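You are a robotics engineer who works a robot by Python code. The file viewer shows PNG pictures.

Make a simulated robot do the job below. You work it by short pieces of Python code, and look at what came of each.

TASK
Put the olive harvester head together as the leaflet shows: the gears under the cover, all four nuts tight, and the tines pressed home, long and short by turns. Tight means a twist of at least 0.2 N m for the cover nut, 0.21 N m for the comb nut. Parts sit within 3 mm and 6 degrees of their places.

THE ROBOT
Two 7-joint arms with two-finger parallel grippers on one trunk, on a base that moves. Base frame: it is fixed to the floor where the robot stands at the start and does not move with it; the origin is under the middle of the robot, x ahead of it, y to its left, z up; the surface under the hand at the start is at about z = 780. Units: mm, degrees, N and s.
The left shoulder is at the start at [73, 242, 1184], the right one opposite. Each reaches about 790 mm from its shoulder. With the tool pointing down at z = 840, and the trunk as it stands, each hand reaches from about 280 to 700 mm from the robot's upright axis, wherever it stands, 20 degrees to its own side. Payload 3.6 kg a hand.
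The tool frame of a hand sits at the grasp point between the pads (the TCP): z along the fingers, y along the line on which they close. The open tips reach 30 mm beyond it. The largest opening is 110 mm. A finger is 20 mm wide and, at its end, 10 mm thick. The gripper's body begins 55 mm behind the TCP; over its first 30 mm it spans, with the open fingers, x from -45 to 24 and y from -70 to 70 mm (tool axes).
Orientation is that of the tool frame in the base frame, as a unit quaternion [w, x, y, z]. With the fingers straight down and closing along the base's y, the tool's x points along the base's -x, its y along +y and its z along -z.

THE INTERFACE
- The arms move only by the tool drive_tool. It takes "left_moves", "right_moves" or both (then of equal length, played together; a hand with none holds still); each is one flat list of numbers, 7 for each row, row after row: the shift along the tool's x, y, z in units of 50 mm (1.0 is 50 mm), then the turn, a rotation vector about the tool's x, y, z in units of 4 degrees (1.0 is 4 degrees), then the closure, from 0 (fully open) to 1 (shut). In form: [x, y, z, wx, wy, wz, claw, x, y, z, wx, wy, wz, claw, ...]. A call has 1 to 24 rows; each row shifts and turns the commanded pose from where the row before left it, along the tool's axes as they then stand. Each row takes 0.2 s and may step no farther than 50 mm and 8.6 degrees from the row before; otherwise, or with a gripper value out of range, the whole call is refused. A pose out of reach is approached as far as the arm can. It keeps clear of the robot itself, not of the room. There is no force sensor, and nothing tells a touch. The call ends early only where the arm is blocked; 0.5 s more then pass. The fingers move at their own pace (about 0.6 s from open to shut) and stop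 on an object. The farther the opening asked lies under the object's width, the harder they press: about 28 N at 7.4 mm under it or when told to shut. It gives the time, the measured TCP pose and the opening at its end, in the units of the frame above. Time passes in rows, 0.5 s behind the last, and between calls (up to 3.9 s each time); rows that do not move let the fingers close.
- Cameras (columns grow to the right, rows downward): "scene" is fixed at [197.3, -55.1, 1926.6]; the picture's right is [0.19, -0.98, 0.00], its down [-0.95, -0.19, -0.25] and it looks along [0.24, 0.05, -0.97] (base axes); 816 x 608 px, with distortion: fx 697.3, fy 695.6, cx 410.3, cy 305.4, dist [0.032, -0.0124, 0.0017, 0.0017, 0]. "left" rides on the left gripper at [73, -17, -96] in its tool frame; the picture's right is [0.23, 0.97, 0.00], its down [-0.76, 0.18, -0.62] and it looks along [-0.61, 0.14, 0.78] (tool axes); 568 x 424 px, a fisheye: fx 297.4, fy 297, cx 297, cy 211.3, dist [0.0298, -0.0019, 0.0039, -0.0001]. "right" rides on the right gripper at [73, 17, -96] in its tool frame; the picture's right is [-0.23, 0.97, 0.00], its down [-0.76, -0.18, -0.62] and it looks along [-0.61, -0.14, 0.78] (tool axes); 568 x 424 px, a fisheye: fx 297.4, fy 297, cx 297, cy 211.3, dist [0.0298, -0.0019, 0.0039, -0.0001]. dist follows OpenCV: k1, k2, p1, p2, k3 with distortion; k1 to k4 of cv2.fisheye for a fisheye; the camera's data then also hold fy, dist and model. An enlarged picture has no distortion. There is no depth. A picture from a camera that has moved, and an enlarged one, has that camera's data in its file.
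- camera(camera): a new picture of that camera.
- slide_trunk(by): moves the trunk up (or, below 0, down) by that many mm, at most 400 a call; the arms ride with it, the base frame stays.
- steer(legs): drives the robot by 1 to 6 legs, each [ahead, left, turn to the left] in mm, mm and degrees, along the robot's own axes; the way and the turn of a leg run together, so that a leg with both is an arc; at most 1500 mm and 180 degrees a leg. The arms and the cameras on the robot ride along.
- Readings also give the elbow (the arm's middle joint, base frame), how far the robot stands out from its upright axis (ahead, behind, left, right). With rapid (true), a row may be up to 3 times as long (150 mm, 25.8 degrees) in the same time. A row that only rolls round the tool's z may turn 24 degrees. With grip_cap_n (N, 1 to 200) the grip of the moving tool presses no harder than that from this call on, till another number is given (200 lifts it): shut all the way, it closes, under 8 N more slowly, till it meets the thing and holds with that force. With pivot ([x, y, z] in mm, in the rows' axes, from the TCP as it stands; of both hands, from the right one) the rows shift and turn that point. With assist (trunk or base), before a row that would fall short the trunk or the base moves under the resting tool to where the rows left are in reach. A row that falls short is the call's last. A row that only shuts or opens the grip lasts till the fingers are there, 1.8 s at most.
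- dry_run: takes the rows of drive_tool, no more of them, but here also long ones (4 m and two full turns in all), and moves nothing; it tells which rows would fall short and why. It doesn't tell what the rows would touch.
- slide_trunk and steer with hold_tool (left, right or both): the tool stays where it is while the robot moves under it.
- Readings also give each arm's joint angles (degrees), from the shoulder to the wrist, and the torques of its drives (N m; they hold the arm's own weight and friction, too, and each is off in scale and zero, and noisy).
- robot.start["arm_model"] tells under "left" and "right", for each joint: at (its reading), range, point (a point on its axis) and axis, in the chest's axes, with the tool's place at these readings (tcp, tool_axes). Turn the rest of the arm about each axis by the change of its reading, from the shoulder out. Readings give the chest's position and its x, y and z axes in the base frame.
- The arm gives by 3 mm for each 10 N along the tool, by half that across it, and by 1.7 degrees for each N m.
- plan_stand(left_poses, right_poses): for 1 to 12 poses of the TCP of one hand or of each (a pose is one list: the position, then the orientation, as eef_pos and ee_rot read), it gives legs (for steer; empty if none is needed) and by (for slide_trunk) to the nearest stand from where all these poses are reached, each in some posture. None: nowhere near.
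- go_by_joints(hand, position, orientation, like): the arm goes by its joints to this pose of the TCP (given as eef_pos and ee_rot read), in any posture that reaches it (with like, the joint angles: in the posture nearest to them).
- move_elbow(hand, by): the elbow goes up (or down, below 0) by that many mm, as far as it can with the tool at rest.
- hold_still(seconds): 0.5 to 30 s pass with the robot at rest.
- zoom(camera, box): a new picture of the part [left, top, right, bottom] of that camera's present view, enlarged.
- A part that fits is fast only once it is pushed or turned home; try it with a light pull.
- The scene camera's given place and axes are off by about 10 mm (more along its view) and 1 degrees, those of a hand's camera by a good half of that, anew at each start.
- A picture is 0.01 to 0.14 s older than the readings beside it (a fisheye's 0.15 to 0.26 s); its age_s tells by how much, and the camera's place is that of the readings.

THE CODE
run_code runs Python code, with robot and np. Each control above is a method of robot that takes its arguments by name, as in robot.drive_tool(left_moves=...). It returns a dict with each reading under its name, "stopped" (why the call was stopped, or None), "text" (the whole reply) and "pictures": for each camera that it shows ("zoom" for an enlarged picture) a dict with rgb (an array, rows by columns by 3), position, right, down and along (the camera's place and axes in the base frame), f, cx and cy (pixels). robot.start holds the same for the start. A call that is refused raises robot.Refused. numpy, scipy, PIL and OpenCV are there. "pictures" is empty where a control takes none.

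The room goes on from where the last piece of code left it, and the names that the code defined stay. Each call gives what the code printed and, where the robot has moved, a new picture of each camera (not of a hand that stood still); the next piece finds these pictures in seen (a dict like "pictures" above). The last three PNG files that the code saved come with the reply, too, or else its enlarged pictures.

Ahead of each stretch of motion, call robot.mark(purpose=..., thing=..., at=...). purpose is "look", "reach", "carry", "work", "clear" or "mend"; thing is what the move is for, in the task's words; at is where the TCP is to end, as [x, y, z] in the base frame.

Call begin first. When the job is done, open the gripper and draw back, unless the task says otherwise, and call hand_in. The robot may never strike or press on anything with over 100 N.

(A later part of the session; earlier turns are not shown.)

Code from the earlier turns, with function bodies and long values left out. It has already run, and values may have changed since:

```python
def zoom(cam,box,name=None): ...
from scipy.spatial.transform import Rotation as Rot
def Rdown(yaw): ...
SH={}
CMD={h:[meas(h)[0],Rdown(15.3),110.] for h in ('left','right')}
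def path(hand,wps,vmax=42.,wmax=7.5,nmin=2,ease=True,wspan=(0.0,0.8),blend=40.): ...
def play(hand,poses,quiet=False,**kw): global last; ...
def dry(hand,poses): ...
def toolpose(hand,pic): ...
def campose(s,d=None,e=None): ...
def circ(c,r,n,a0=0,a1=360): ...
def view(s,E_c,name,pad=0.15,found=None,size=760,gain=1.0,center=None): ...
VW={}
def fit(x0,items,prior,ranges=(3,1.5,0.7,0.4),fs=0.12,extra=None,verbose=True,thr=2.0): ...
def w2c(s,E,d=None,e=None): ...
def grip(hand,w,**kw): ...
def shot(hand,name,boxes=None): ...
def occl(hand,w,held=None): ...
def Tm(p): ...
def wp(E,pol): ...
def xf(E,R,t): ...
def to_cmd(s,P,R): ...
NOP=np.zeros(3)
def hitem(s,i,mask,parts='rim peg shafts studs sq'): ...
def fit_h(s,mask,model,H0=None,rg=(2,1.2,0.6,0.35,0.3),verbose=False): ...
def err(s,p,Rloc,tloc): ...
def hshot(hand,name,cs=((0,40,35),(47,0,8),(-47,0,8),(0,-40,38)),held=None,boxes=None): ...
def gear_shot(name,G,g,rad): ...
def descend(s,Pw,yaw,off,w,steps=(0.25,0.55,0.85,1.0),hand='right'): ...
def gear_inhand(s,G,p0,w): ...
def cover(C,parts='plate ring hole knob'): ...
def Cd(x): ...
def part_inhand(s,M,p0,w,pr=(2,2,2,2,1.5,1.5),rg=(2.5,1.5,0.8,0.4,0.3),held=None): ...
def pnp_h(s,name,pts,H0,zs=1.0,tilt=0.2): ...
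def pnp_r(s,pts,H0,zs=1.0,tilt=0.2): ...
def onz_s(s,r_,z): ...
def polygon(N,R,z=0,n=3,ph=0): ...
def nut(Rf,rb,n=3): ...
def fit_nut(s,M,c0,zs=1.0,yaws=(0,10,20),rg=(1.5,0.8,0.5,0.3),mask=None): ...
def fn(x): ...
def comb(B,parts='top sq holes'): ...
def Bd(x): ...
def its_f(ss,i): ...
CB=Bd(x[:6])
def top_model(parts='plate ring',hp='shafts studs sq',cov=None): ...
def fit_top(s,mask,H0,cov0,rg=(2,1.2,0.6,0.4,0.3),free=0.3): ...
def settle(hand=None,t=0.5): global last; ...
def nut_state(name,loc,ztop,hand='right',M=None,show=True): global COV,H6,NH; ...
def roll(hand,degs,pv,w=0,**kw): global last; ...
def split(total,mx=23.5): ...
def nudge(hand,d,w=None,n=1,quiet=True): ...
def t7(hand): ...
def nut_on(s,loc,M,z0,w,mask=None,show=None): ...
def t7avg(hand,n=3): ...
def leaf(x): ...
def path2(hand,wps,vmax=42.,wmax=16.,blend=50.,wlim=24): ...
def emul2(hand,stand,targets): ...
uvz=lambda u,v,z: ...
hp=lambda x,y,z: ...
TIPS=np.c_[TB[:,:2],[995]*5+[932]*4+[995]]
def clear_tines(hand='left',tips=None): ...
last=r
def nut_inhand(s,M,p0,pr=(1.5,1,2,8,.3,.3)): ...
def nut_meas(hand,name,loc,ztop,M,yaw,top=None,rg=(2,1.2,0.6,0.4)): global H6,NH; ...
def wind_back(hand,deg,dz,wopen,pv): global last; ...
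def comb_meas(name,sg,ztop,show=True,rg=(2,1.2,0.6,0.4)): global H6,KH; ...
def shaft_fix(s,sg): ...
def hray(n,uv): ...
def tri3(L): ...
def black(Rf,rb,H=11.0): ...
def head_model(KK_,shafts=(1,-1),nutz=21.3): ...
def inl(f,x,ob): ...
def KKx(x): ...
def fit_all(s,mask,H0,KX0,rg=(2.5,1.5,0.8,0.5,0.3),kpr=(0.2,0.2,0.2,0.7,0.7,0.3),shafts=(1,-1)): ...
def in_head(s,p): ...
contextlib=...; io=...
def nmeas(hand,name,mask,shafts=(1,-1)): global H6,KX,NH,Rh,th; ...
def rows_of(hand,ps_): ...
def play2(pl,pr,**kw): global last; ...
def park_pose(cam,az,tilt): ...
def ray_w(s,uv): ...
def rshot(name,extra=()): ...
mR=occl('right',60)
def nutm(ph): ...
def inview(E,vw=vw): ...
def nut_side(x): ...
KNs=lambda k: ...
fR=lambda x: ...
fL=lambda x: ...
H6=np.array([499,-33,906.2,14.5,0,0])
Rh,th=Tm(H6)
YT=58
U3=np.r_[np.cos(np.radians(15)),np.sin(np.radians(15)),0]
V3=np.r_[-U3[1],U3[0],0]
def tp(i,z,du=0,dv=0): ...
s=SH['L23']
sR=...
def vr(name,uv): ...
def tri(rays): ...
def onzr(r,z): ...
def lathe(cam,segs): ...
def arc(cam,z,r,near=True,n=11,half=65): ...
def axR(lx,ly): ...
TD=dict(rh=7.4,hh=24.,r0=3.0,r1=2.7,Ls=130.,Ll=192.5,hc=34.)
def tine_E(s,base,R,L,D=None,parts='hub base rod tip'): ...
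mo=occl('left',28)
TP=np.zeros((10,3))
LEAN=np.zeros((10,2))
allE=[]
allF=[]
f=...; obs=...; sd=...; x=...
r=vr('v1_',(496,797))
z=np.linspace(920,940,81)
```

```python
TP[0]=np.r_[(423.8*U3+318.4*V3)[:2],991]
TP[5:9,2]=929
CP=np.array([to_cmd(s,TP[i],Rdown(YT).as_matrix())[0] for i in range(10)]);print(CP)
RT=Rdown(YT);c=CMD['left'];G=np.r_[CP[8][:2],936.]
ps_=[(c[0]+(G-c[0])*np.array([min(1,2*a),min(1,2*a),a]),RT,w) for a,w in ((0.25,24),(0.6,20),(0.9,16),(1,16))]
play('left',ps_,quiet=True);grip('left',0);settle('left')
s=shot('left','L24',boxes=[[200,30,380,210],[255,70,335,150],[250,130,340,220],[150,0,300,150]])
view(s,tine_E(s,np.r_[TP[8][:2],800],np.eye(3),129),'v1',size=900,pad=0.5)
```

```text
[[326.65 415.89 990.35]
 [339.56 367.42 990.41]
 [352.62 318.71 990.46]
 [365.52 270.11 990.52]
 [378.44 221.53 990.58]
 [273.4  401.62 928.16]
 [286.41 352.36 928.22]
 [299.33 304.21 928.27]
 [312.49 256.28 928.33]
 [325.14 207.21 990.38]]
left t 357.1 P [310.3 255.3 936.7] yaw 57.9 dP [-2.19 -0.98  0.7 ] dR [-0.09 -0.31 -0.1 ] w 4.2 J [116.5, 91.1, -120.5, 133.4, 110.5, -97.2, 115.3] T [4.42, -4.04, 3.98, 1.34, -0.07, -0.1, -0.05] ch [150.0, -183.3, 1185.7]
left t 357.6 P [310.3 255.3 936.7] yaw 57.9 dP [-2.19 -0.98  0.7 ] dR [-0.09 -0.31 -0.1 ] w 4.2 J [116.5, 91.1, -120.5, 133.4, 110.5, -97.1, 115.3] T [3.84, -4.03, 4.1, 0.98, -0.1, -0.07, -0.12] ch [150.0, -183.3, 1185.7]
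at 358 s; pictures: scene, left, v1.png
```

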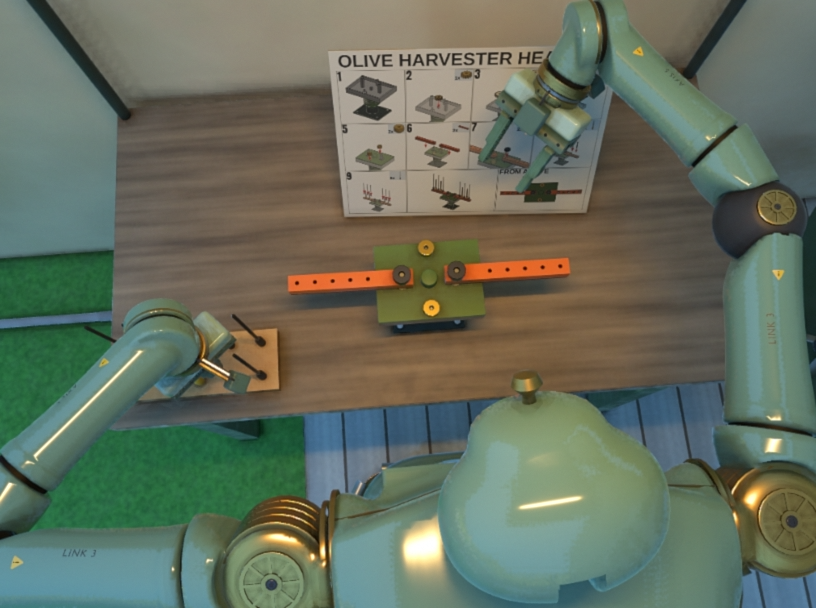

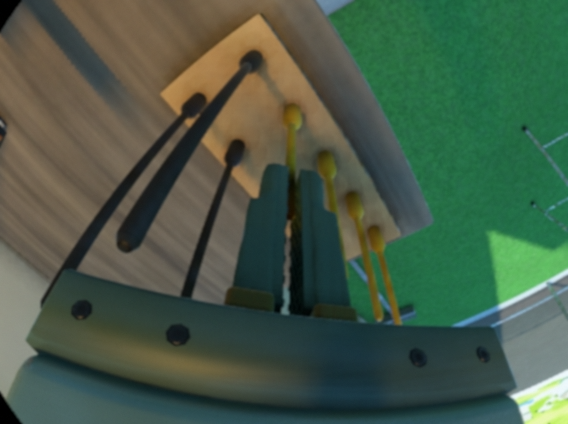

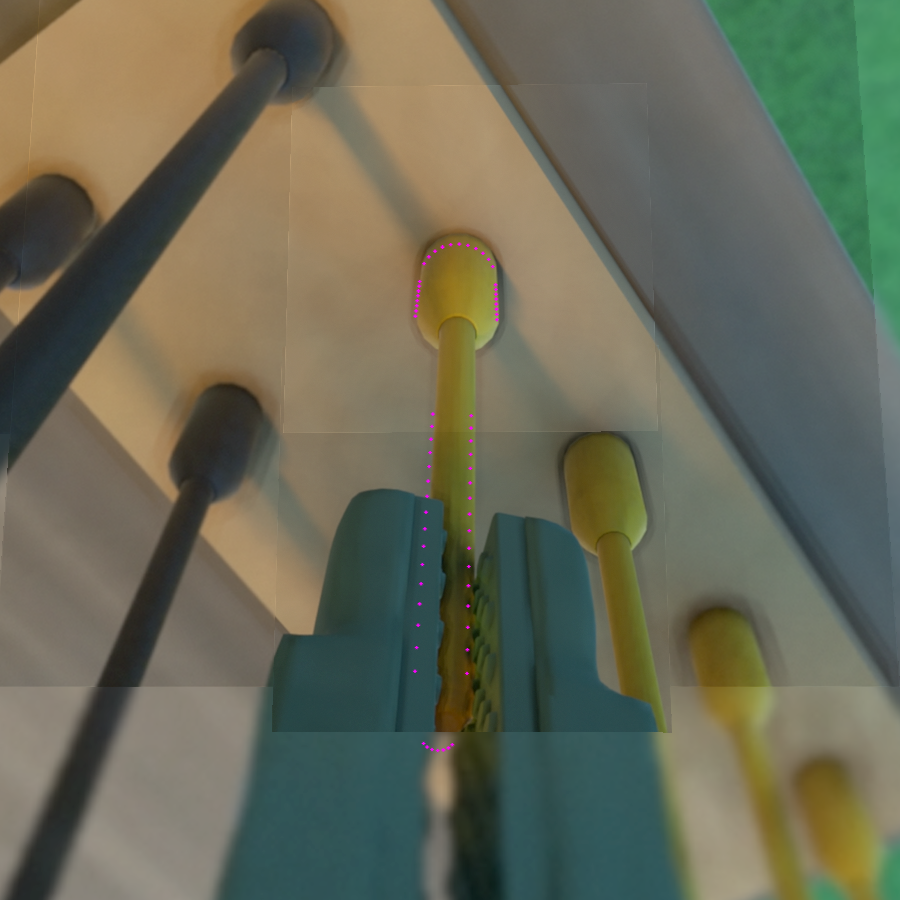

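```python
def tq(i,z,du=0,dv=0): return np.r_[CP[i][:2],z]+du*U3+dv*V3
OFF=np.array([1.2,-0.3,0])
T1=hp(-1.3,-168,203)+OFF
robot.mark(purpose='carry',thing='short tine',at=[float(v) for v in hp(-1.3,-168,168)])
c=CMD['left']
pl=[(c[0]+[0,0,8],RT,0),(c[0]+[0,0,26],RT,0)];CMD['left']=[pl[-1][0],RT,0]
pl+=path('left',[(tq(8,1035),None,None),(tq(9,1085,-38),None,None),(hp(-75,100,205),None,None),(hp(-35,-80,205),None,None),(T1,None,None)],vmax=46,blend=40);CMD['left']=c
print(len(pl),dry('left',pl));print(min(np.linalg.norm(p[0][:2]-CP[9][:2]) for p in pl))
play('left',pl);settle('left');clear_tines()
sL=shot('left','L25');sR=rshot('R82',[xf(circ((0,-168,55),30,8),Rh,th),xf(circ((0,-168,110),35,8),Rh,th)])
view(sR,w2c(sR,xf(np.vstack([circ((0,-168,z),15,8) for z in (30,130)]),Rh,th)),'v2_',size=1000)
```

```text
18 every row is in reach
29.45405312756036
left t 361.7 P [ 539.5 -197.1 1109.1] yaw 57.9 dP [-1.51 -0.83 -0.1 ] dR [-0.16  0.04 -0.1 ] w 4.2 J [124.1, -9.1, -99.6, 74.1, 150.0, -102.1, 154.0] T [9.71, 5.37, 4.39, -2.99, -0.07, 0.11, -0.13] ch [150.2, -183.9, 1187.4]
left t 362.2 P [ 540.3 -196.5 1108.2] yaw 57.9 dP [-0.71 -0.23 -1.  ] dR [-0.16  0.04 -0.1 ] w 4.2 J [124.1, -9.2, -99.7, 73.9, 150.0, -102.1, 154.0] T [10.0, 5.7, 4.2, -3.09, 0.0, 0.07, -0.15] ch [150.2, -183.9, 1187.4]
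elbow [ 394.5   48.2 1309. ] wrist [ 540.45 -195.98 1298.2 ] forearm axis to tips 358.80698161985015 4
at 362 s; pictures: scene, left, v2_.png
```

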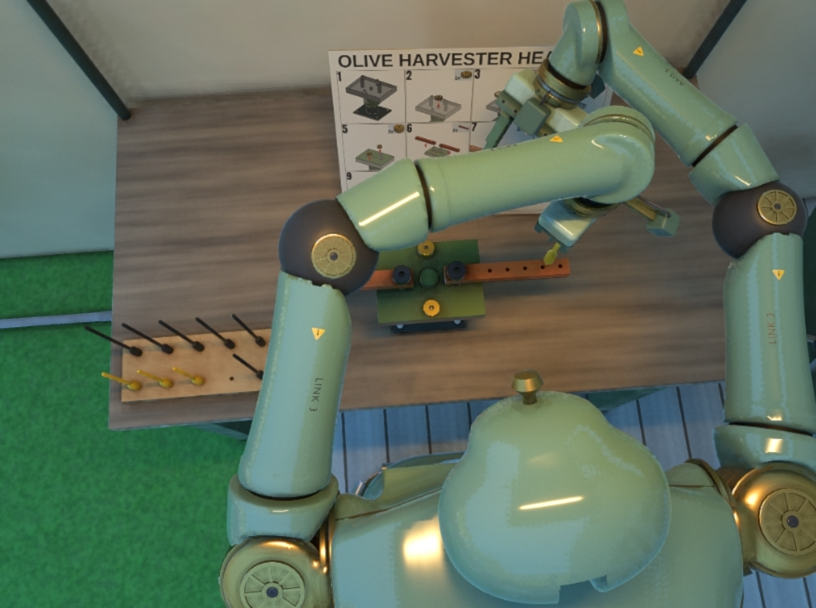

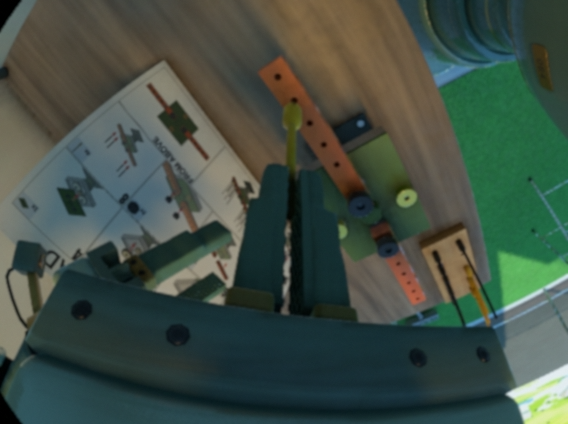

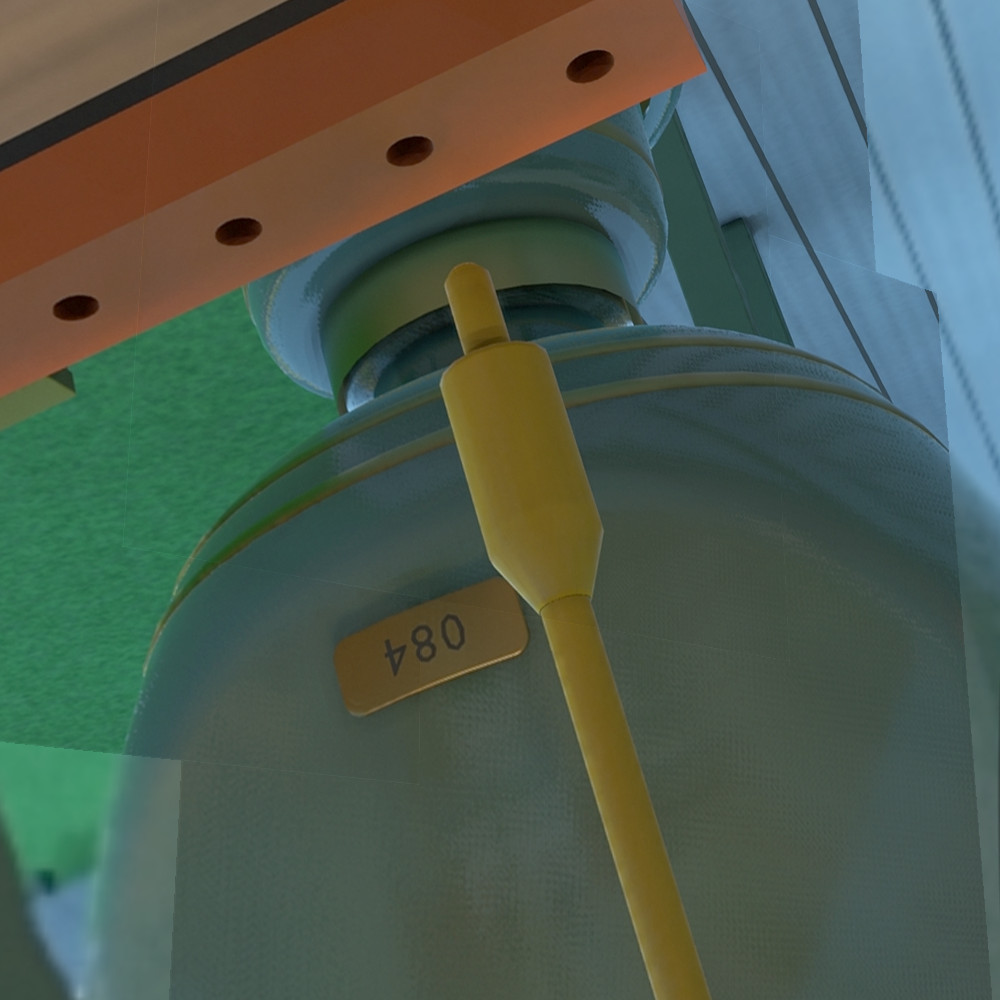

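```python
for b in ([245,50,335,140],[260,90,330,160],[290,110,380,200],[330,160,430,260]): sL['tiles'].append(zoom('left',b))
mLt=occl('left',6,held=lambda P:((np.hypot(P[...,0],P[...,1])<10)&(P[...,2]>95)&(P[...,2]<140))|((np.hypot(P[...,0],P[...,1])<5)&(P[...,2]<152)))
KX=np.array([0.1,0.1,32.45,-0.9,-0.3,-0.15, 0.42,-0.15,32.3,-0.68,0.0,0.0])
def hfit(s,mask,H0,kpr=(0.01,)*6,quiet=False):
    with contextlib.redirect_stdout(io.StringIO()): H,_=fit_all(s,mask,H0,KX,shafts=(),rg=(6,4,2.5),kpr=(0.01,)*6)
    with contextlib.redirect_stdout(io.StringIO()) as f_: H,kx=fit_all(s,mask,H,KX,shafts=(),rg=(2,1.2,0.7,0.45),kpr=kpr)
    if not quiet: print(f_.getvalue().split('\n')[0])
    return H,kx
HL,kl=hfit(sL,mLt,H6,kpr=(0.2,0.2,0.2,0.7,0.7,0.3));print(kl)
HR,kr=hfit(sR,mR,H6,kpr=(0.2,0.2,0.2,0.7,0.7,0.3));print(kr)
view(sL,sL['E'],'v1',size=1100,found=sL['obs'][1],pad=0.05)
```

```text
L25 head [497.98 -30.91 904.79  14.58   0.08   0.01] sd [0.11 0.26 0.29] inl 211/317 
[ 0.08 -0.02 32.33 -0.96  0.14 -0.15  0.44 -0.08 32.34 -0.76 -0.19 -0.01]
R82 head [499.16 -34.54 906.07  14.79  -0.12   0.11] sd [0.3  0.22 0.19] inl 284/358 
[ 0.08 -0.01 32.28 -1.15 -0.07 -0.08  0.44 -0.1  32.39 -0.78 -0.11  0.11]
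at 362 s; pictures: v1.png
```

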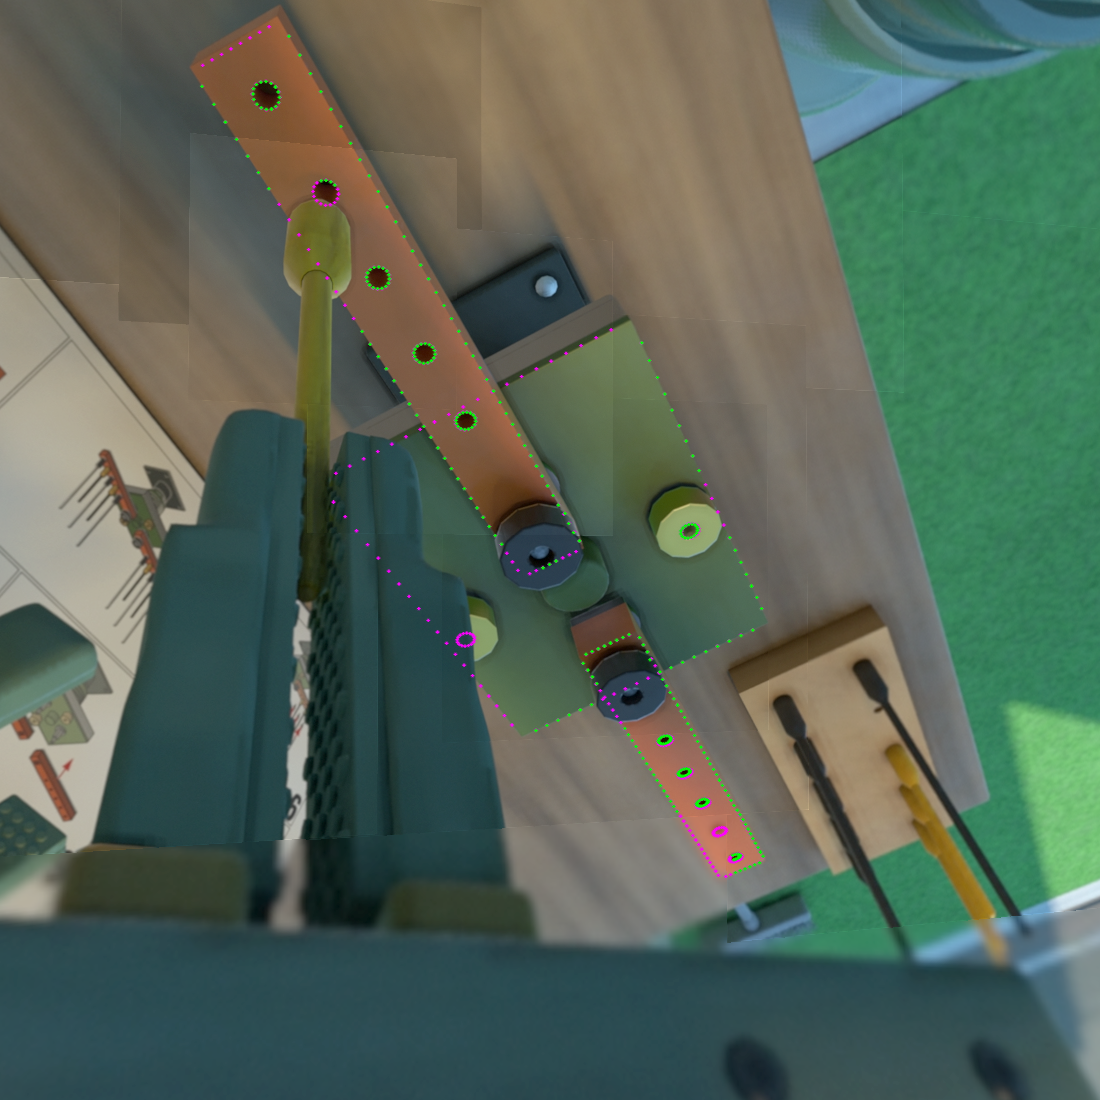

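```python
CB['L']=168;KX=(kl+kr)/2
HL,_=hfit(sL,mLt,HL);HR,_=hfit(sR,mR,HR)
def hole(g,k):
    R,t=Tm(KKx(KX)[g]);return t+R@np.array([50+26*(k-1),0,0.]),R[:,2]
print([np.round(hole(g,k)[0],1) for g in (1,-1) for k in (1,3,5)])
def tine_side(s,H,x,L,D,parts):
    Rh_,th_=Tm(H);base=th_+Rh_@x[:3];R=Rh_@axR(x[3],x[4]);cam=R.T@(campose(s)[1]-base);E=[]
    if 'hub' in parts: E.append(lathe(cam,[(2,D['rh'],D['hh']-2,D['rh'],10)]))
    if 'cone' in parts: E.append(lathe(cam,[(D['hh']+1.5,D['rh']-1.5*D['k'],D['hh']+8,D['rh']-8*D['k'],6)]))
    if 'base' in parts: E.append(arc(cam,0,D['rh'],n=13))
    if 'joint' in parts: E.append(arc(cam,D['hc'],D['r0']+0.1,n=7,half=50))
    if 'rod' in parts: E.append(lathe(cam,[(D['hc']+(22 if s['hand']=='left' else 4),D['r0'],L,D['r1'],18)]))
    if 'pin' in parts: E.append(lathe(cam,[(-D['lp']+4,D['rp'],-4,D['rp'],6)]))
    if 'end' in parts: E.append(arc(cam,-D['lp'],D['re'],n=5,half=45))
    return w2c(s,xf(wp(np.vstack(E),NOP),R,base))
TD.update(k=0.4,lp=15.,rp=3.0,re=1.8,r1=2.75,r0=2.8)
keys=['rh','hh','k','hc','r0','r1','lp','rp','re']
Pl,Rl=toolpose('left',sL['base']);b0=Tm(HL)[0].T@(Pl+Rl@np.array([1.5,0,135.5])-Tm(HL)[1]);print(b0)
Dx=lambda x:dict(TD,**dict(zip(keys,x[5:])))
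fR=lambda x:tine_side(sR,HR,x,95,Dx(x),'hub cone base joint rod pin end')
fL=lambda x:tine_side(sL,HL,x,88,Dx(x),'hub base joint rod')
x,sd,obs=fit(np.r_[b0,0,0,[TD[k] for k in keys]],[(sR,fR,mR),(sL,fL,occl('left',5))],[3,3,3,1.5,1.5,0.3,2,0.1,2,0.2,0.2,2,0.3,0.3],ranges=(3,2,1.2,0.7,0.4));print(x,sd)
view(sR,fR(x),'v2',size=1000,found=obs[0][1],pad=0.05);view(sL,fL(x),'v3',size=700,found=obs[1][1])
```

```text
L25 head [497.98 -30.98 904.81  14.6    0.02  -0.03] sd [0.08 0.18 0.24] inl 178/316 
R82 head [499.53 -34.71 906.15  14.86  -0.21   0.06] sd [0.2  0.1  0.12] inl 268/362 
[array([ 1. , 90. , 32.3]), array([  2. , 142. ,  32.4]), array([  2.9, 194. ,  32.4]), array([ -0.2, -90.1,  32.5]), array([  -0.9, -142.1,   32.6]), array([  -1.6, -194.1,   32.8])]
[  -2.19 -171.49   66.95]
n [99, 73] med [0.03 0.03]
[  -1.24 -170.44   67.52    0.17    0.14    6.98   23.87    0.46   31.8     2.9     2.66   14.62    3.02    1.79] [0.07 0.04 0.13 0.08 0.05 0.04 0.52 0.04 0.18 0.06 0.07 0.31 0.08 0.29]
at 362 s; pictures: v2.png, v3.png
```

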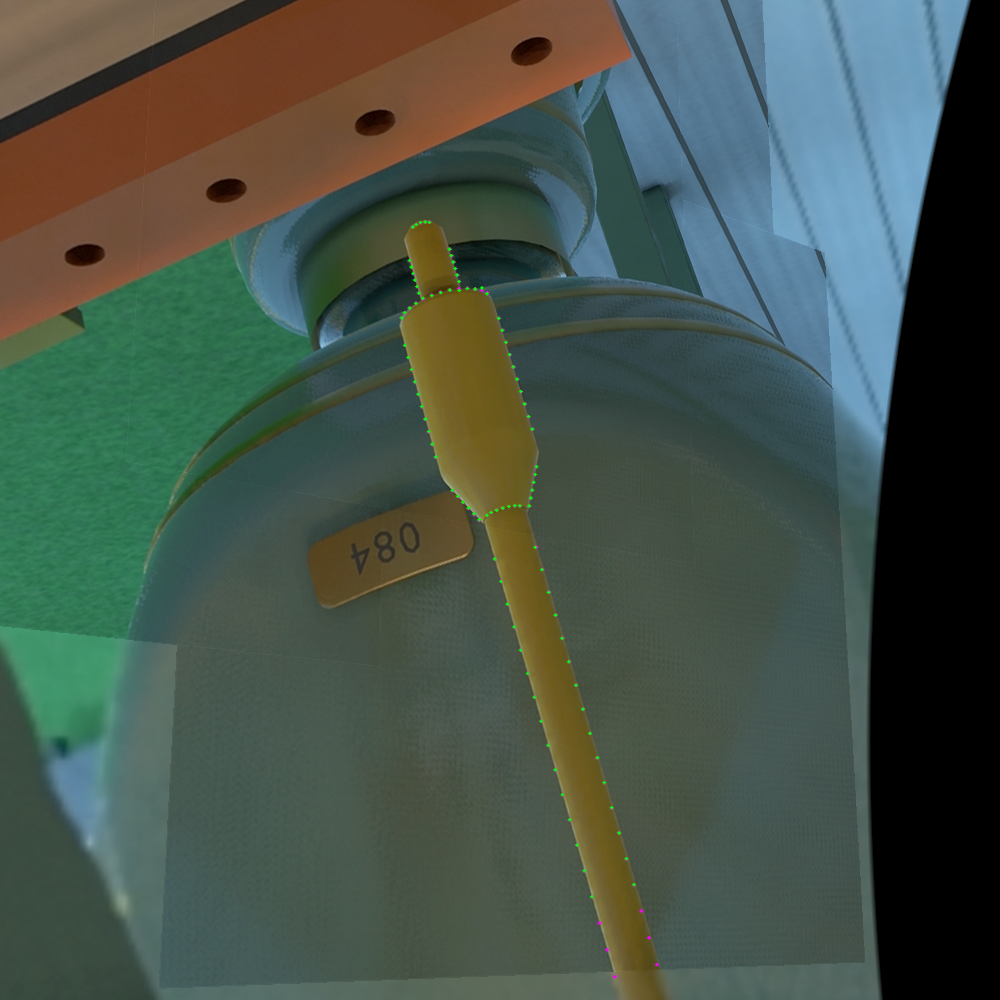

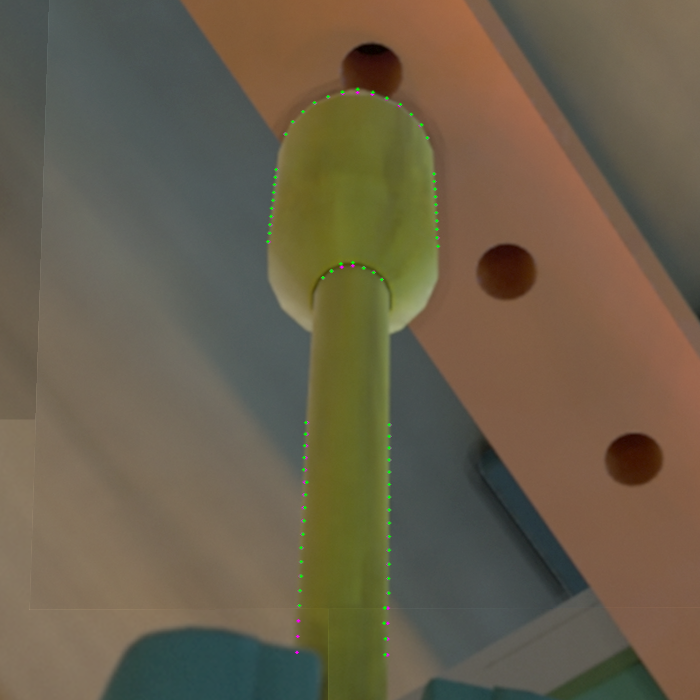

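```python
TD.update(dict(zip(keys,x[5:])));TD['k']=0.5;TD['hh']=24.;TD['rh']=7.0
TI=Rl.T@(Tm(HL)[1]+Tm(HL)[0]@x[:3]-Pl);print('base in tool',TI)
def local_fix(s,H,g,k,mask):
    """shift H across the view so that the holes and edges next to the target match"""
    R,t=Tm(KKx(KX)[g]);c0=50+26*(k-1);M=comb(CB,'top holes');M=M[np.abs(M[:,0]-c0)<58];M=xf(M,R,t)
    f=lambda x:w2c(s,xf(M,*Tm(np.r_[H[:3]+x,H[3:]])))
    x,sd,obs=fit(np.zeros(3),[(s,f,mask)],[0.4,0.4,0.4],ranges=(0.8,0.5,0.35),verbose=False);return np.r_[H[:3]+x,H[3:]],x,inl(f,x,obs[0])
def tmask(hand_s,H,tines):
    """hidden by tines that stand at the given (base, length), housing frame"""
    Rh_,th_=Tm(H);R_,t_=campose(hand_s);cam=Rh_.T@(t_-th_)
    def m(E):
        Xh=(E[:,:3]@R_.T+t_-th_)@Rh_;a=np.linspace(0.2,0.995,260)[None,:,None];P=cam+(Xh[:,None,:]-cam)*a;hit=np.zeros(P.shape[:2],bool)
        for b,L in tines:
            r=np.hypot(P[...,0]-b[0],P[...,1]-b[1]);z=P[...,2]-b[2]
            hit|=((r<8.3)&(z>-0.5)&(z<31))|((r<4.3)&(z>-16)&(z<L+1)&(P[...,2]>31.5))
        return ~hit.any(1)
    return m
DONE=[];NS=[26,83]
def tmeas(g,k,L,show=True,pin=True,b0=None):
    global HL,HR,TI,sL,sR
    h,ax=hole(g,k)
    sL=shot('left','L%d'%NS[0],boxes=[[130,0,280,150],[270,0,420,150],[130,130,280,280],[290,130,440,280],[245,45,335,135],[255,85,330,160]]);NS[0]+=1
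    Pl,Rl=toolpose('left',sL['base'])
    b0=Rh.T@(Pl+Rl@TI-th) if b0 is None else b0
    sR=rshot('R%d'%NS[1],[xf(circ(h+[0,0,20],32,8),Rh,th),xf(circ(h+[0,0,75],36,8),Rh,th)]);NS[1]+=1
    out=[]
    for s_,m0 in ((sL,occl('left',6)),(sR,mR)):
        tm=tmask(s_,H6,DONE+[(b0,L)]);mk=lambda E:m0(E)&tm(E)
        H,_=hfit(s_,mk,H6,quiet=True);H,dx,n=local_fix(s_,H,g,k,mk);out.append(H);print(s_['name'],'H',H,'local',dx,n)
    HL,HR=out;b0=Tm(HL)[0].T@(Pl+Rl@TI-Tm(HL)[1])
    oR=tmask(sR,HR,DONE);oL=tmask(sL,HL,DONE);ol=occl('left',5);ztop=h[2]+0.8
    def above(E):
        R_,t_=campose(sR);return ((E[:,:3]@R_.T+t_-Tm(HR)[1])@Tm(HR)[0])[:,2]>ztop
    fR=lambda x:tine_side(sR,HR,x,min(L-32,135),TD,'hub cone base joint rod'+(' pin end' if pin else ''))
    fL=lambda x:tine_side(sL,HL,x,TI[2]-45,TD,'hub base joint rod')
    x,sd,obs=fit(np.r_[b0,0,0],[(sR,fR,lambda E:mR(E)&oR(E)&above(E)),(sL,fL,lambda E:ol(E)&oL(E))],[3,3,3,1.5,1.5],ranges=(3,2,1.2,0.7,0.4),verbose=False)
    TI=Rl.T@(Tm(HL)[1]+Tm(HL)[0]@x[:3]-Pl);a=axR(x[3],x[4])[:,2];tip=x[:3]-TD['lp']*a
    print('cmd',CMD['left'][0],'pin end - hole',tip-h,'hub gap %.2f'%(x[2]-h[2]),'lean',x[3:],'sd',sd[:3],'in tool',TI,inl(fR,x,obs[0]),inl(fL,x,obs[1]))
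    if show:
        Eh=w2c(sR,xf(wp(circ(h,3.2,16),NOP),*Tm(HR)));E=fR(x);c=w2c(sR,xf(wp(circ(h+[0,0,22],1,4),NOP),*Tm(HR)))[0,:3]
        view(sR,np.vstack([E,Eh]),'v2',size=640,found=obs[0][1],center=np.r_[c,42/np.linalg.norm(c)]);view(sL,fL(x),'v3',size=500,found=obs[1][1])
    return tip-h,x
def move_by(d,dz,steps=(0.4,0.8,1.0),lat=2.0):
    c=CMD['left'];D=Rh@np.r_[d[:2],0]
    return play('left',[(c[0]+D*min(1,lat*a)+[0,0,dz*a],c[1],0) for a in steps],quiet=True)
h,_=hole(-1,4);e=x[:3]-14.6*axR(x[3],x[4])[:,2]-h;print(e)
move_by(-e,-(e[2]-2));settle('left')
e,x=tmeas(-1,4,129)
```

```text
base in tool [  0.09   0.11 134.93]
[ 0.01 -2.4  20.21]
left t 363.6 P [ 538.7 -194.3 1090.3] yaw 57.9 dP [-1.69 -0.34 -0.69] dR [-0.16  0.04 -0.1 ] w 4.2 J [122.4, -8.6, -100.5, 76.0, 147.3, -99.7, 154.0] T [10.16, 5.57, 4.05, -2.35, -0.05, 0.09, -0.11] ch [150.2, -184.0, 1187.4]
L26 H [497.58 -31.53 906.    14.73   0.09  -0.04] local [ 0.   -0.   -0.02] 72/85
R83 H [499.64 -34.89 906.16  14.88  -0.19  -0.01] local [ 0.07  0.   -0.  ] 93/107
cmd [ 540.39 -193.96 1090.99] pin end - hole [-0.91  0.05  2.31] hub gap 16.94 lean [0.16 0.15] sd [0.07 0.04 0.09] in tool [  0.14   0.14 134.8 ] 94/105 59/70
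at 364 s; pictures: scene, left, v2.png, v3.png
```

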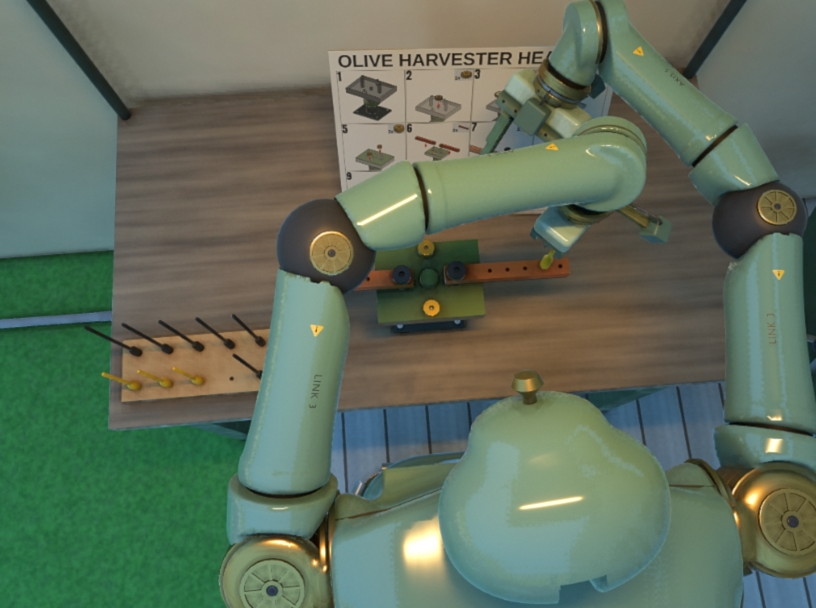

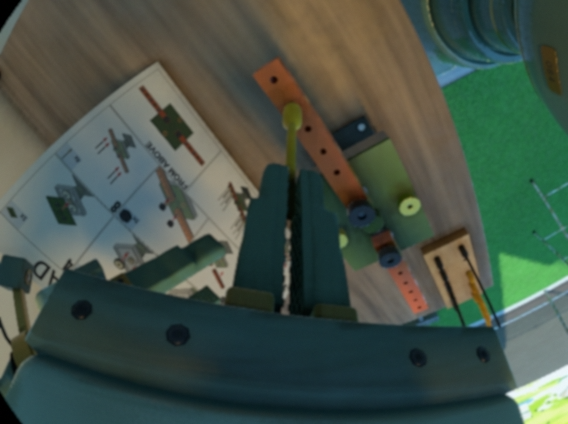

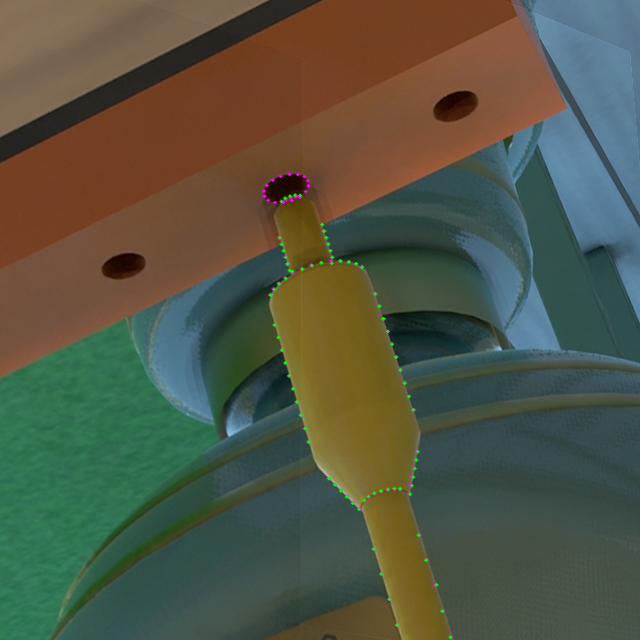

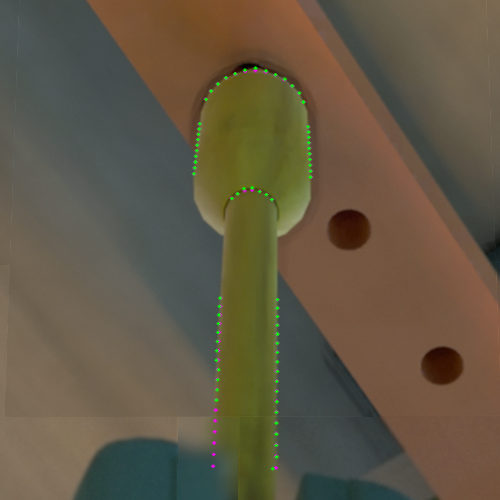

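```python
move_by(-e,-7.3,steps=(0.15,0.45,0.8,1.0),lat=7);settle('left')
e,x=tmeas(-1,4,129)
```

```text
left t 365.2 P [ 540.1 -194.9 1083. ] yaw 57.9 dP [-1.19 -1.13 -0.69] dR [-0.1  -0.06 -0.1 ] w 4.2 J [121.7, -8.5, -100.9, 76.5, 146.2, -98.8, 153.8] T [9.63, 4.32, 3.52, -1.73, -0.03, -0.1, -0.08] ch [150.0, -184.0, 1187.4]
L27 H [498.05 -31.59 904.8   14.69   0.12  -0.08] local [-0.   -0.01  0.01] 77/85
R84 H [499.72 -34.88 906.1   14.89  -0.17  -0.02] local [ 0.05  0.01 -0.04] 89/103
cmd [ 541.29 -193.77 1083.69] pin end - hole [ 0.02  0.   -4.19] hub gap 10.43 lean [0.14 0.35] sd [0.07 0.05 0.1 ] in tool [  0.34   0.06 134.63] 86/98 63/70
at 365 s; pictures: scene, left, v2.png, v3.png
```

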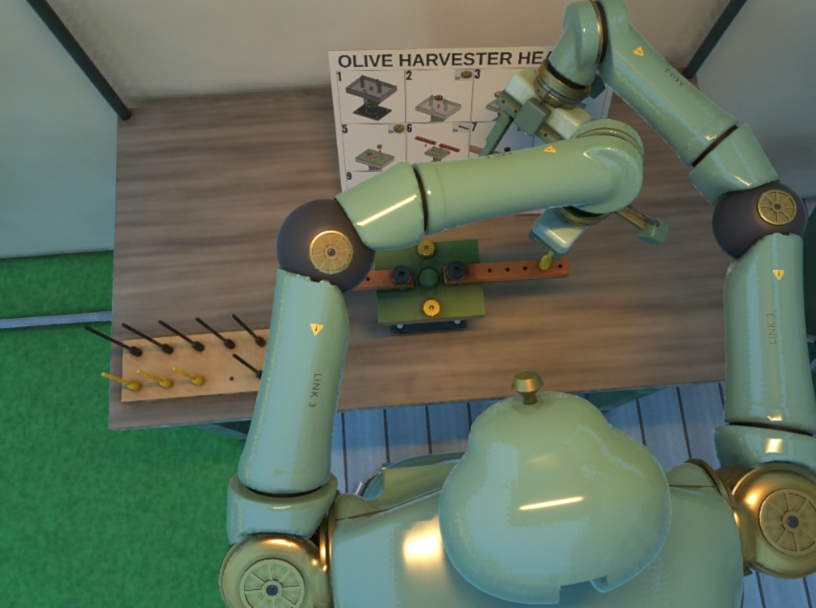

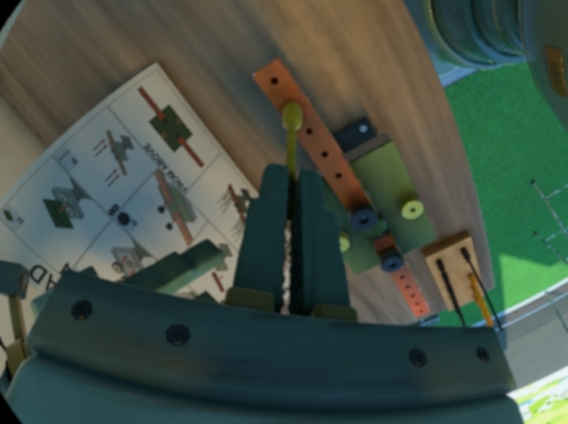

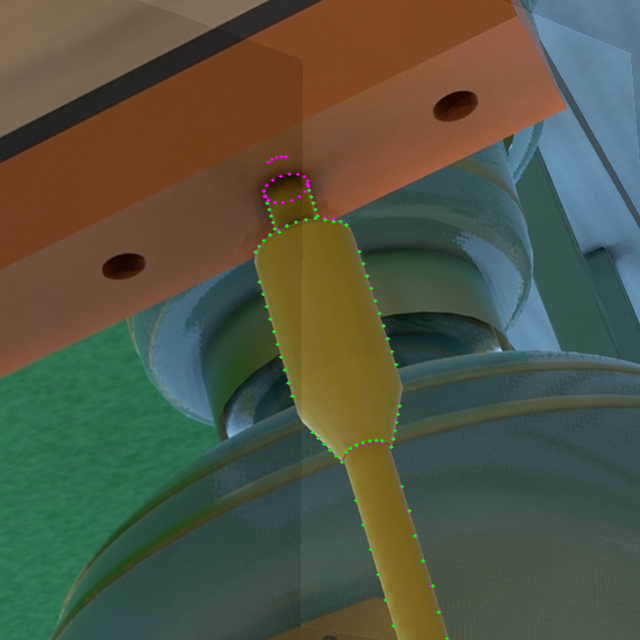

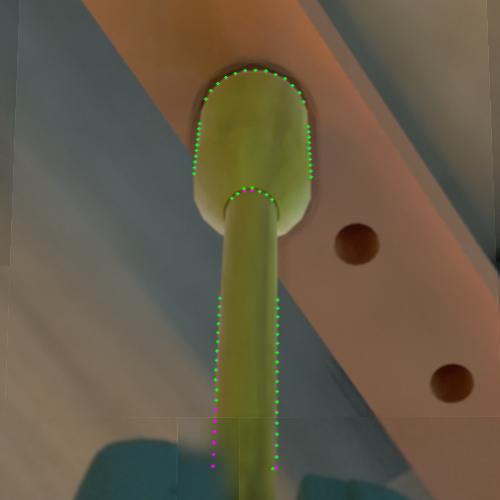

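```python
robot.mark(purpose='work',thing='short tine',at=[float(v) for v in CMD['left'][0]+[0,0,-11]])
move_by(np.zeros(3),-13.4,steps=(0.25,0.55,0.82,1.0));settle('left')
e,x=tmeas(-1,4,129,pin=False)
```

```text
left t 367.1 P [ 540.  -194.3 1071.9] yaw 57.9 dP [-1.29 -0.53  1.61] dR [-0.16  0.04 -0.1 ] w 4.2 J [120.6, -8.6, -101.5, 76.9, 144.7, -97.6, 153.7] T [8.27, 3.44, 2.43, -1.33, -0.03, 0.02, -0.07] ch [149.9, -183.9, 1186.9]
L28 H [498.68 -31.59 905.51  14.65   0.2   -0.04] local [ 0.01  0.01 -0.05] 66/83
R85 H [499.63 -34.85 905.94  14.89  -0.11  -0.06] local [ 0.   -0.   -0.11] 82/94
cmd [ 541.29 -193.77 1070.29] pin end - hole [  0.03  -0.04 -14.32] hub gap 0.31 lean [0.11 0.4 ] sd [0.07 0.06 0.14] in tool [  0.36   0.04 134.59] 64/75 63/71
at 367 s; pictures: scene, left, v2.png, v3.png
```

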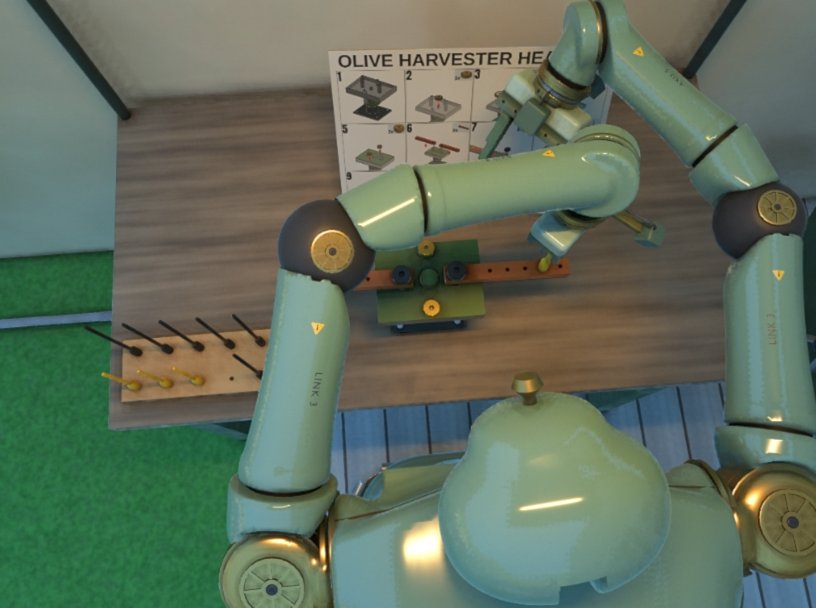

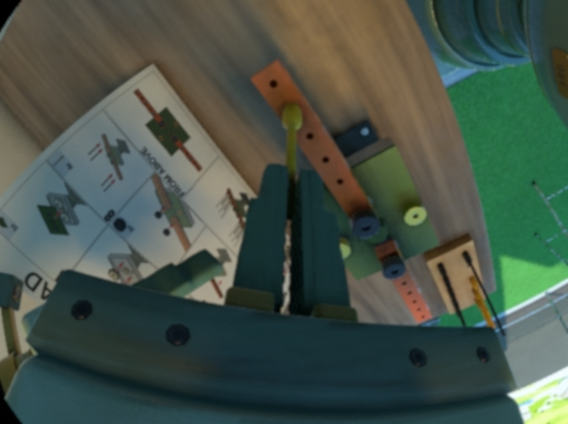

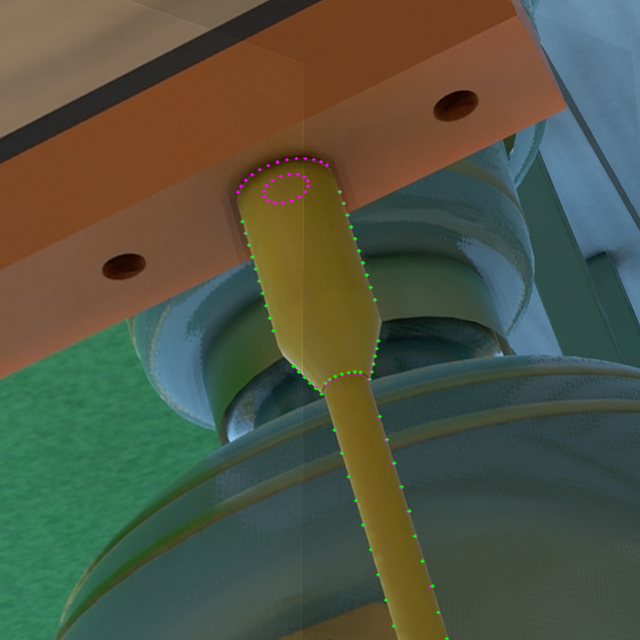

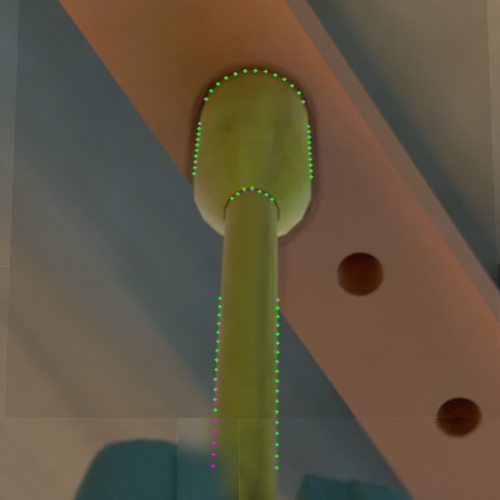

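```python
move_by(np.zeros(3),-4.5,steps=(0.5,1.0));settle('left')
e,x=tmeas(-1,4,129,pin=False)
```

```text
left t 368.1 P [ 540.1 -193.1 1071.3] yaw 57.9 dP [-1.19  0.67  5.51] dR [-0.16  0.04 -0.1 ] w 4.2 J [120.4, -8.6, -101.5, 76.7, 144.6, -97.6, 153.6] T [6.11, 1.55, 0.75, -0.25, -0.15, 0.08, -0.08] ch [149.4, -184.7, 1187.1]
L29 H [499.38 -31.49 904.88  14.56   0.19   0.  ] local [ 0.02  0.   -0.07] 65/85
R86 H [499.69 -33.78 905.23  14.71  -0.05  -0.06] local [ 0.02 -0.   -0.17] 60/94
cmd [ 541.29 -193.77 1065.79] pin end - hole [ -0.01  -0.09 -14.86] hub gap -0.24 lean [0.1  0.45] sd [0.08 0.06 0.14] in tool [  0.45   0.23 134.71] 63/75 52/71
at 368 s; pictures: scene, v2.png, v3.png
```

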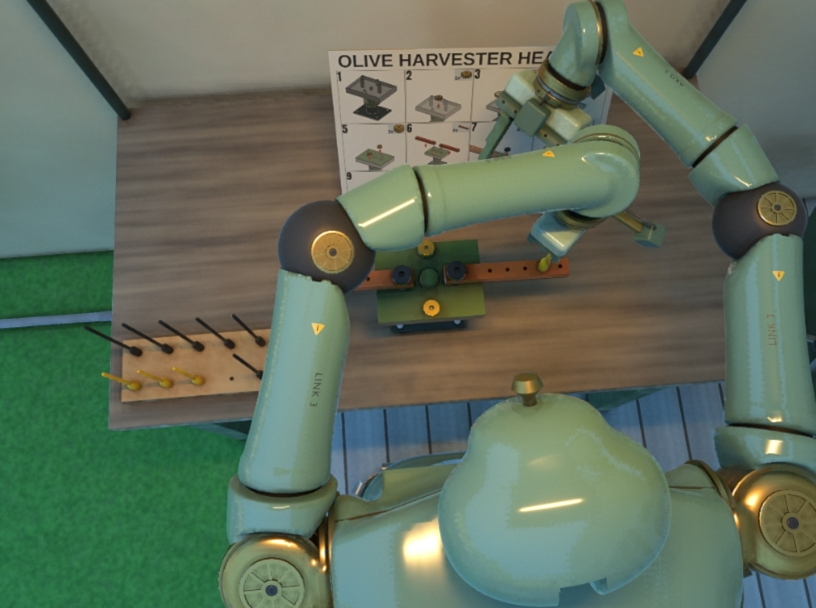

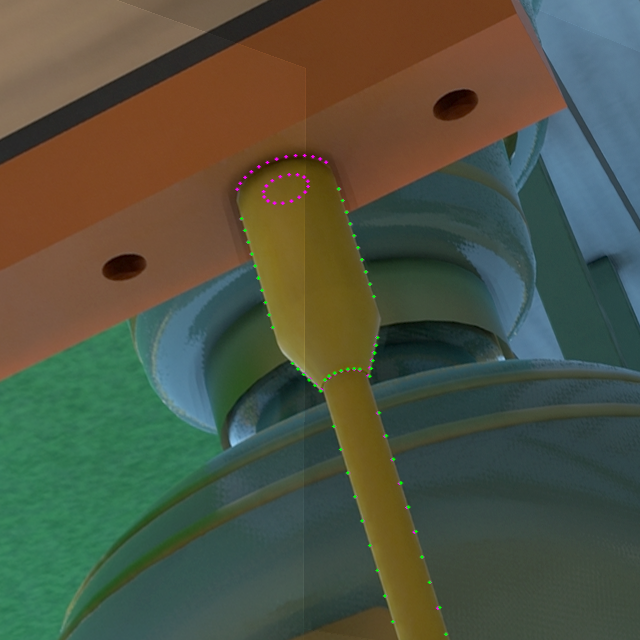

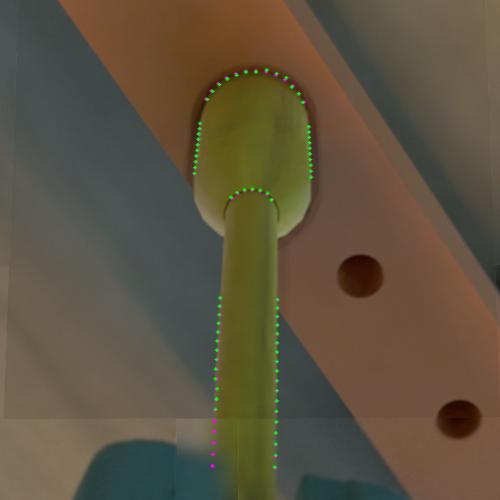

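```python
move_by(np.zeros(3),9.6,steps=(0.5,0.85,1.0));settle('left')
e,x=tmeas(-1,4,129,pin=False)
```

```text
left t 369.3 P [ 541.5 -194.4 1072.7] yaw 57.7 dP [ 0.21 -0.63 -2.69] dR [-0.21  0.14 -0.26] w 4.2 J [120.6, -8.6, -101.5, 76.6, 145.0, -97.8, 153.5] T [11.4, 6.52, 4.75, -3.42, -0.26, -0.31, -0.09] ch [149.8, -184.0, 1186.9]
L30 H [497.87 -31.09 904.79  14.71   0.    -0.03] local [ 0.01  0.01 -0.03] 65/84
R87 H [498.79 -33.7  904.75  14.76  -0.22   0.02] local [0.1  0.01 0.  ] 82/94
cmd [ 541.29 -193.77 1075.39] pin end - hole [  0.05   0.02 -14.7 ] hub gap -0.08 lean [0.37 0.3 ] sd [0.07 0.06 0.13] in tool [  0.24   0.1  134.85] 65/75 61/70
at 369 s; pictures: scene, v2.png, v3.png
```

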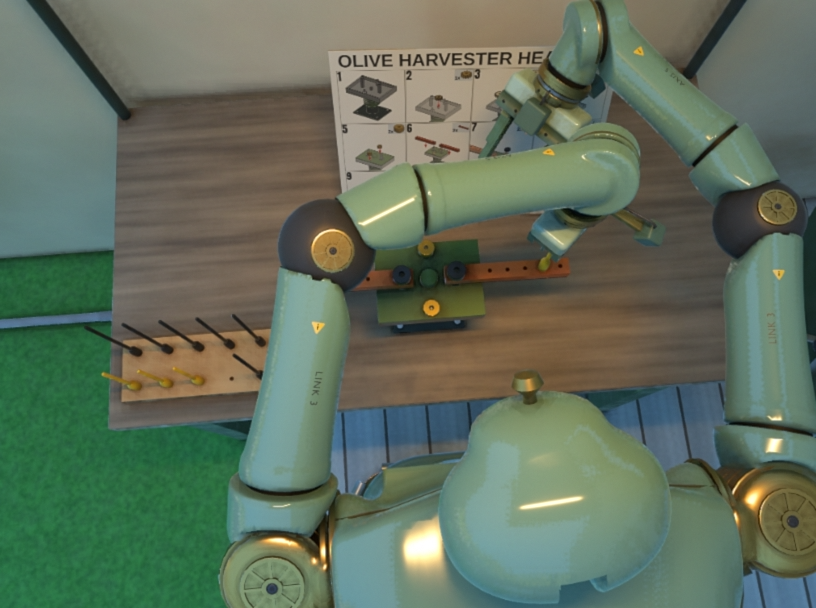

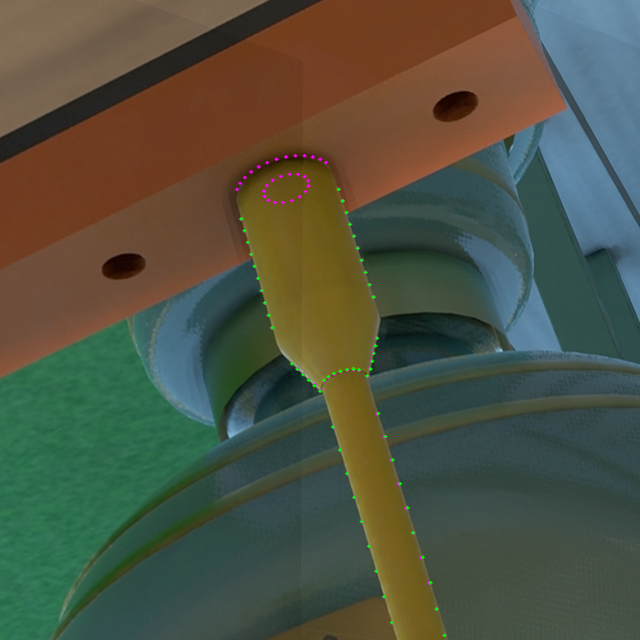

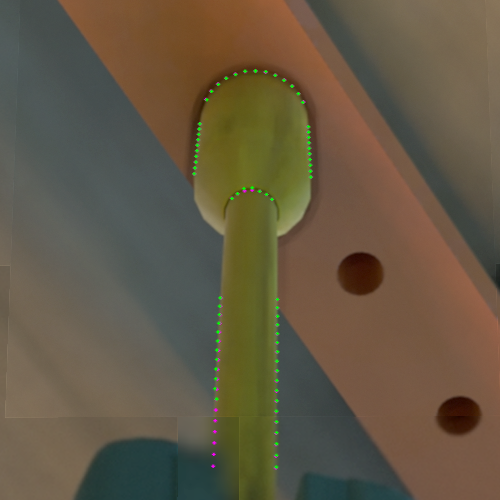

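```python
DONE.append((hole(-1,4)[0],129))
def fetch(i,zg,up,via,wopen=22):
    c=CMD['left'];robot.mark(purpose='clear',thing='tine',at=[float(v) for v in c[0]+[0,0,up]])
    nudge('left',[0,0,0],w=wopen-4);c=CMD['left']
    robot.mark(purpose='reach',thing='short tine' if 5<=i<=8 else 'long tine',at=[float(v) for v in tq(i,zg)])
    pl=path('left',[(c[0]+[0,0,up],None,wopen)]+[(p,None,wopen) for p in via]+[(tq(i,zg+35),None,wopen),(tq(i,zg),None,15)],vmax=47,blend=22)
    t=dry('left',pl)
    if 'every row' not in t: raise RuntimeError(t)
    play('left',pl,quiet=True);grip('left',0);clear_tines()
    return last['left_grip_width']
def carry(i,g,k,via,off,tz,hov=4.0):
    h,_=hole(g,k);T=hp(*h)+off+[0,0,tz]
    robot.mark(purpose='carry',thing='short tine' if 5<=i<=8 else 'long tine',at=[float(v) for v in T])
    c=CMD['left'];pl=[(c[0]+[0,0,8],RT,0),(c[0]+[0,0,28],RT,0)];CMD['left']=[pl[-1][0],RT,0]
    try: pl+=path('left',[(p,None,None) for p in via]+[(T+[0,0,14.6+hov+10],None,None)],vmax=47,blend=35)+[(T+[0,0,14.6+hov],RT,0)]
    finally: CMD['left']=c
    t=dry('left',pl)
    if 'every row' not in t: raise RuntimeError(t)
    global PLAN;PLAN=pl;return pl
OFFR=np.array([1.4,2.3,-0.3])
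w=fetch(7,936,50,[hp(-20,0,225),tq(9,1085),tq(7,1050)])
s=shot('left','L%d'%NS[0],boxes=[[200,30,380,210]]);NS[0]+=1
```

```text
left t 374.5 P [298.9 306.  936.5] yaw 58.1 dP [-0.43  1.79  0.5 ] dR [-0.2  -0.11  0.05] w 3.9 J [120.3, 97.6, -121.7, 127.0, 112.8, -100.6, 104.6] T [3.56, -5.27, 4.44, 0.99, -0.29, -0.43, -0.15] ch [150.7, -183.8, 1186.1]
elbow [  12.1  353.9 1162.5] wrist [ 298.53  306.66 1126.5 ] forearm axis to tips 142.95840676161293 2
at 375 s; pictures: scene, left, 1848_zoom.png
```

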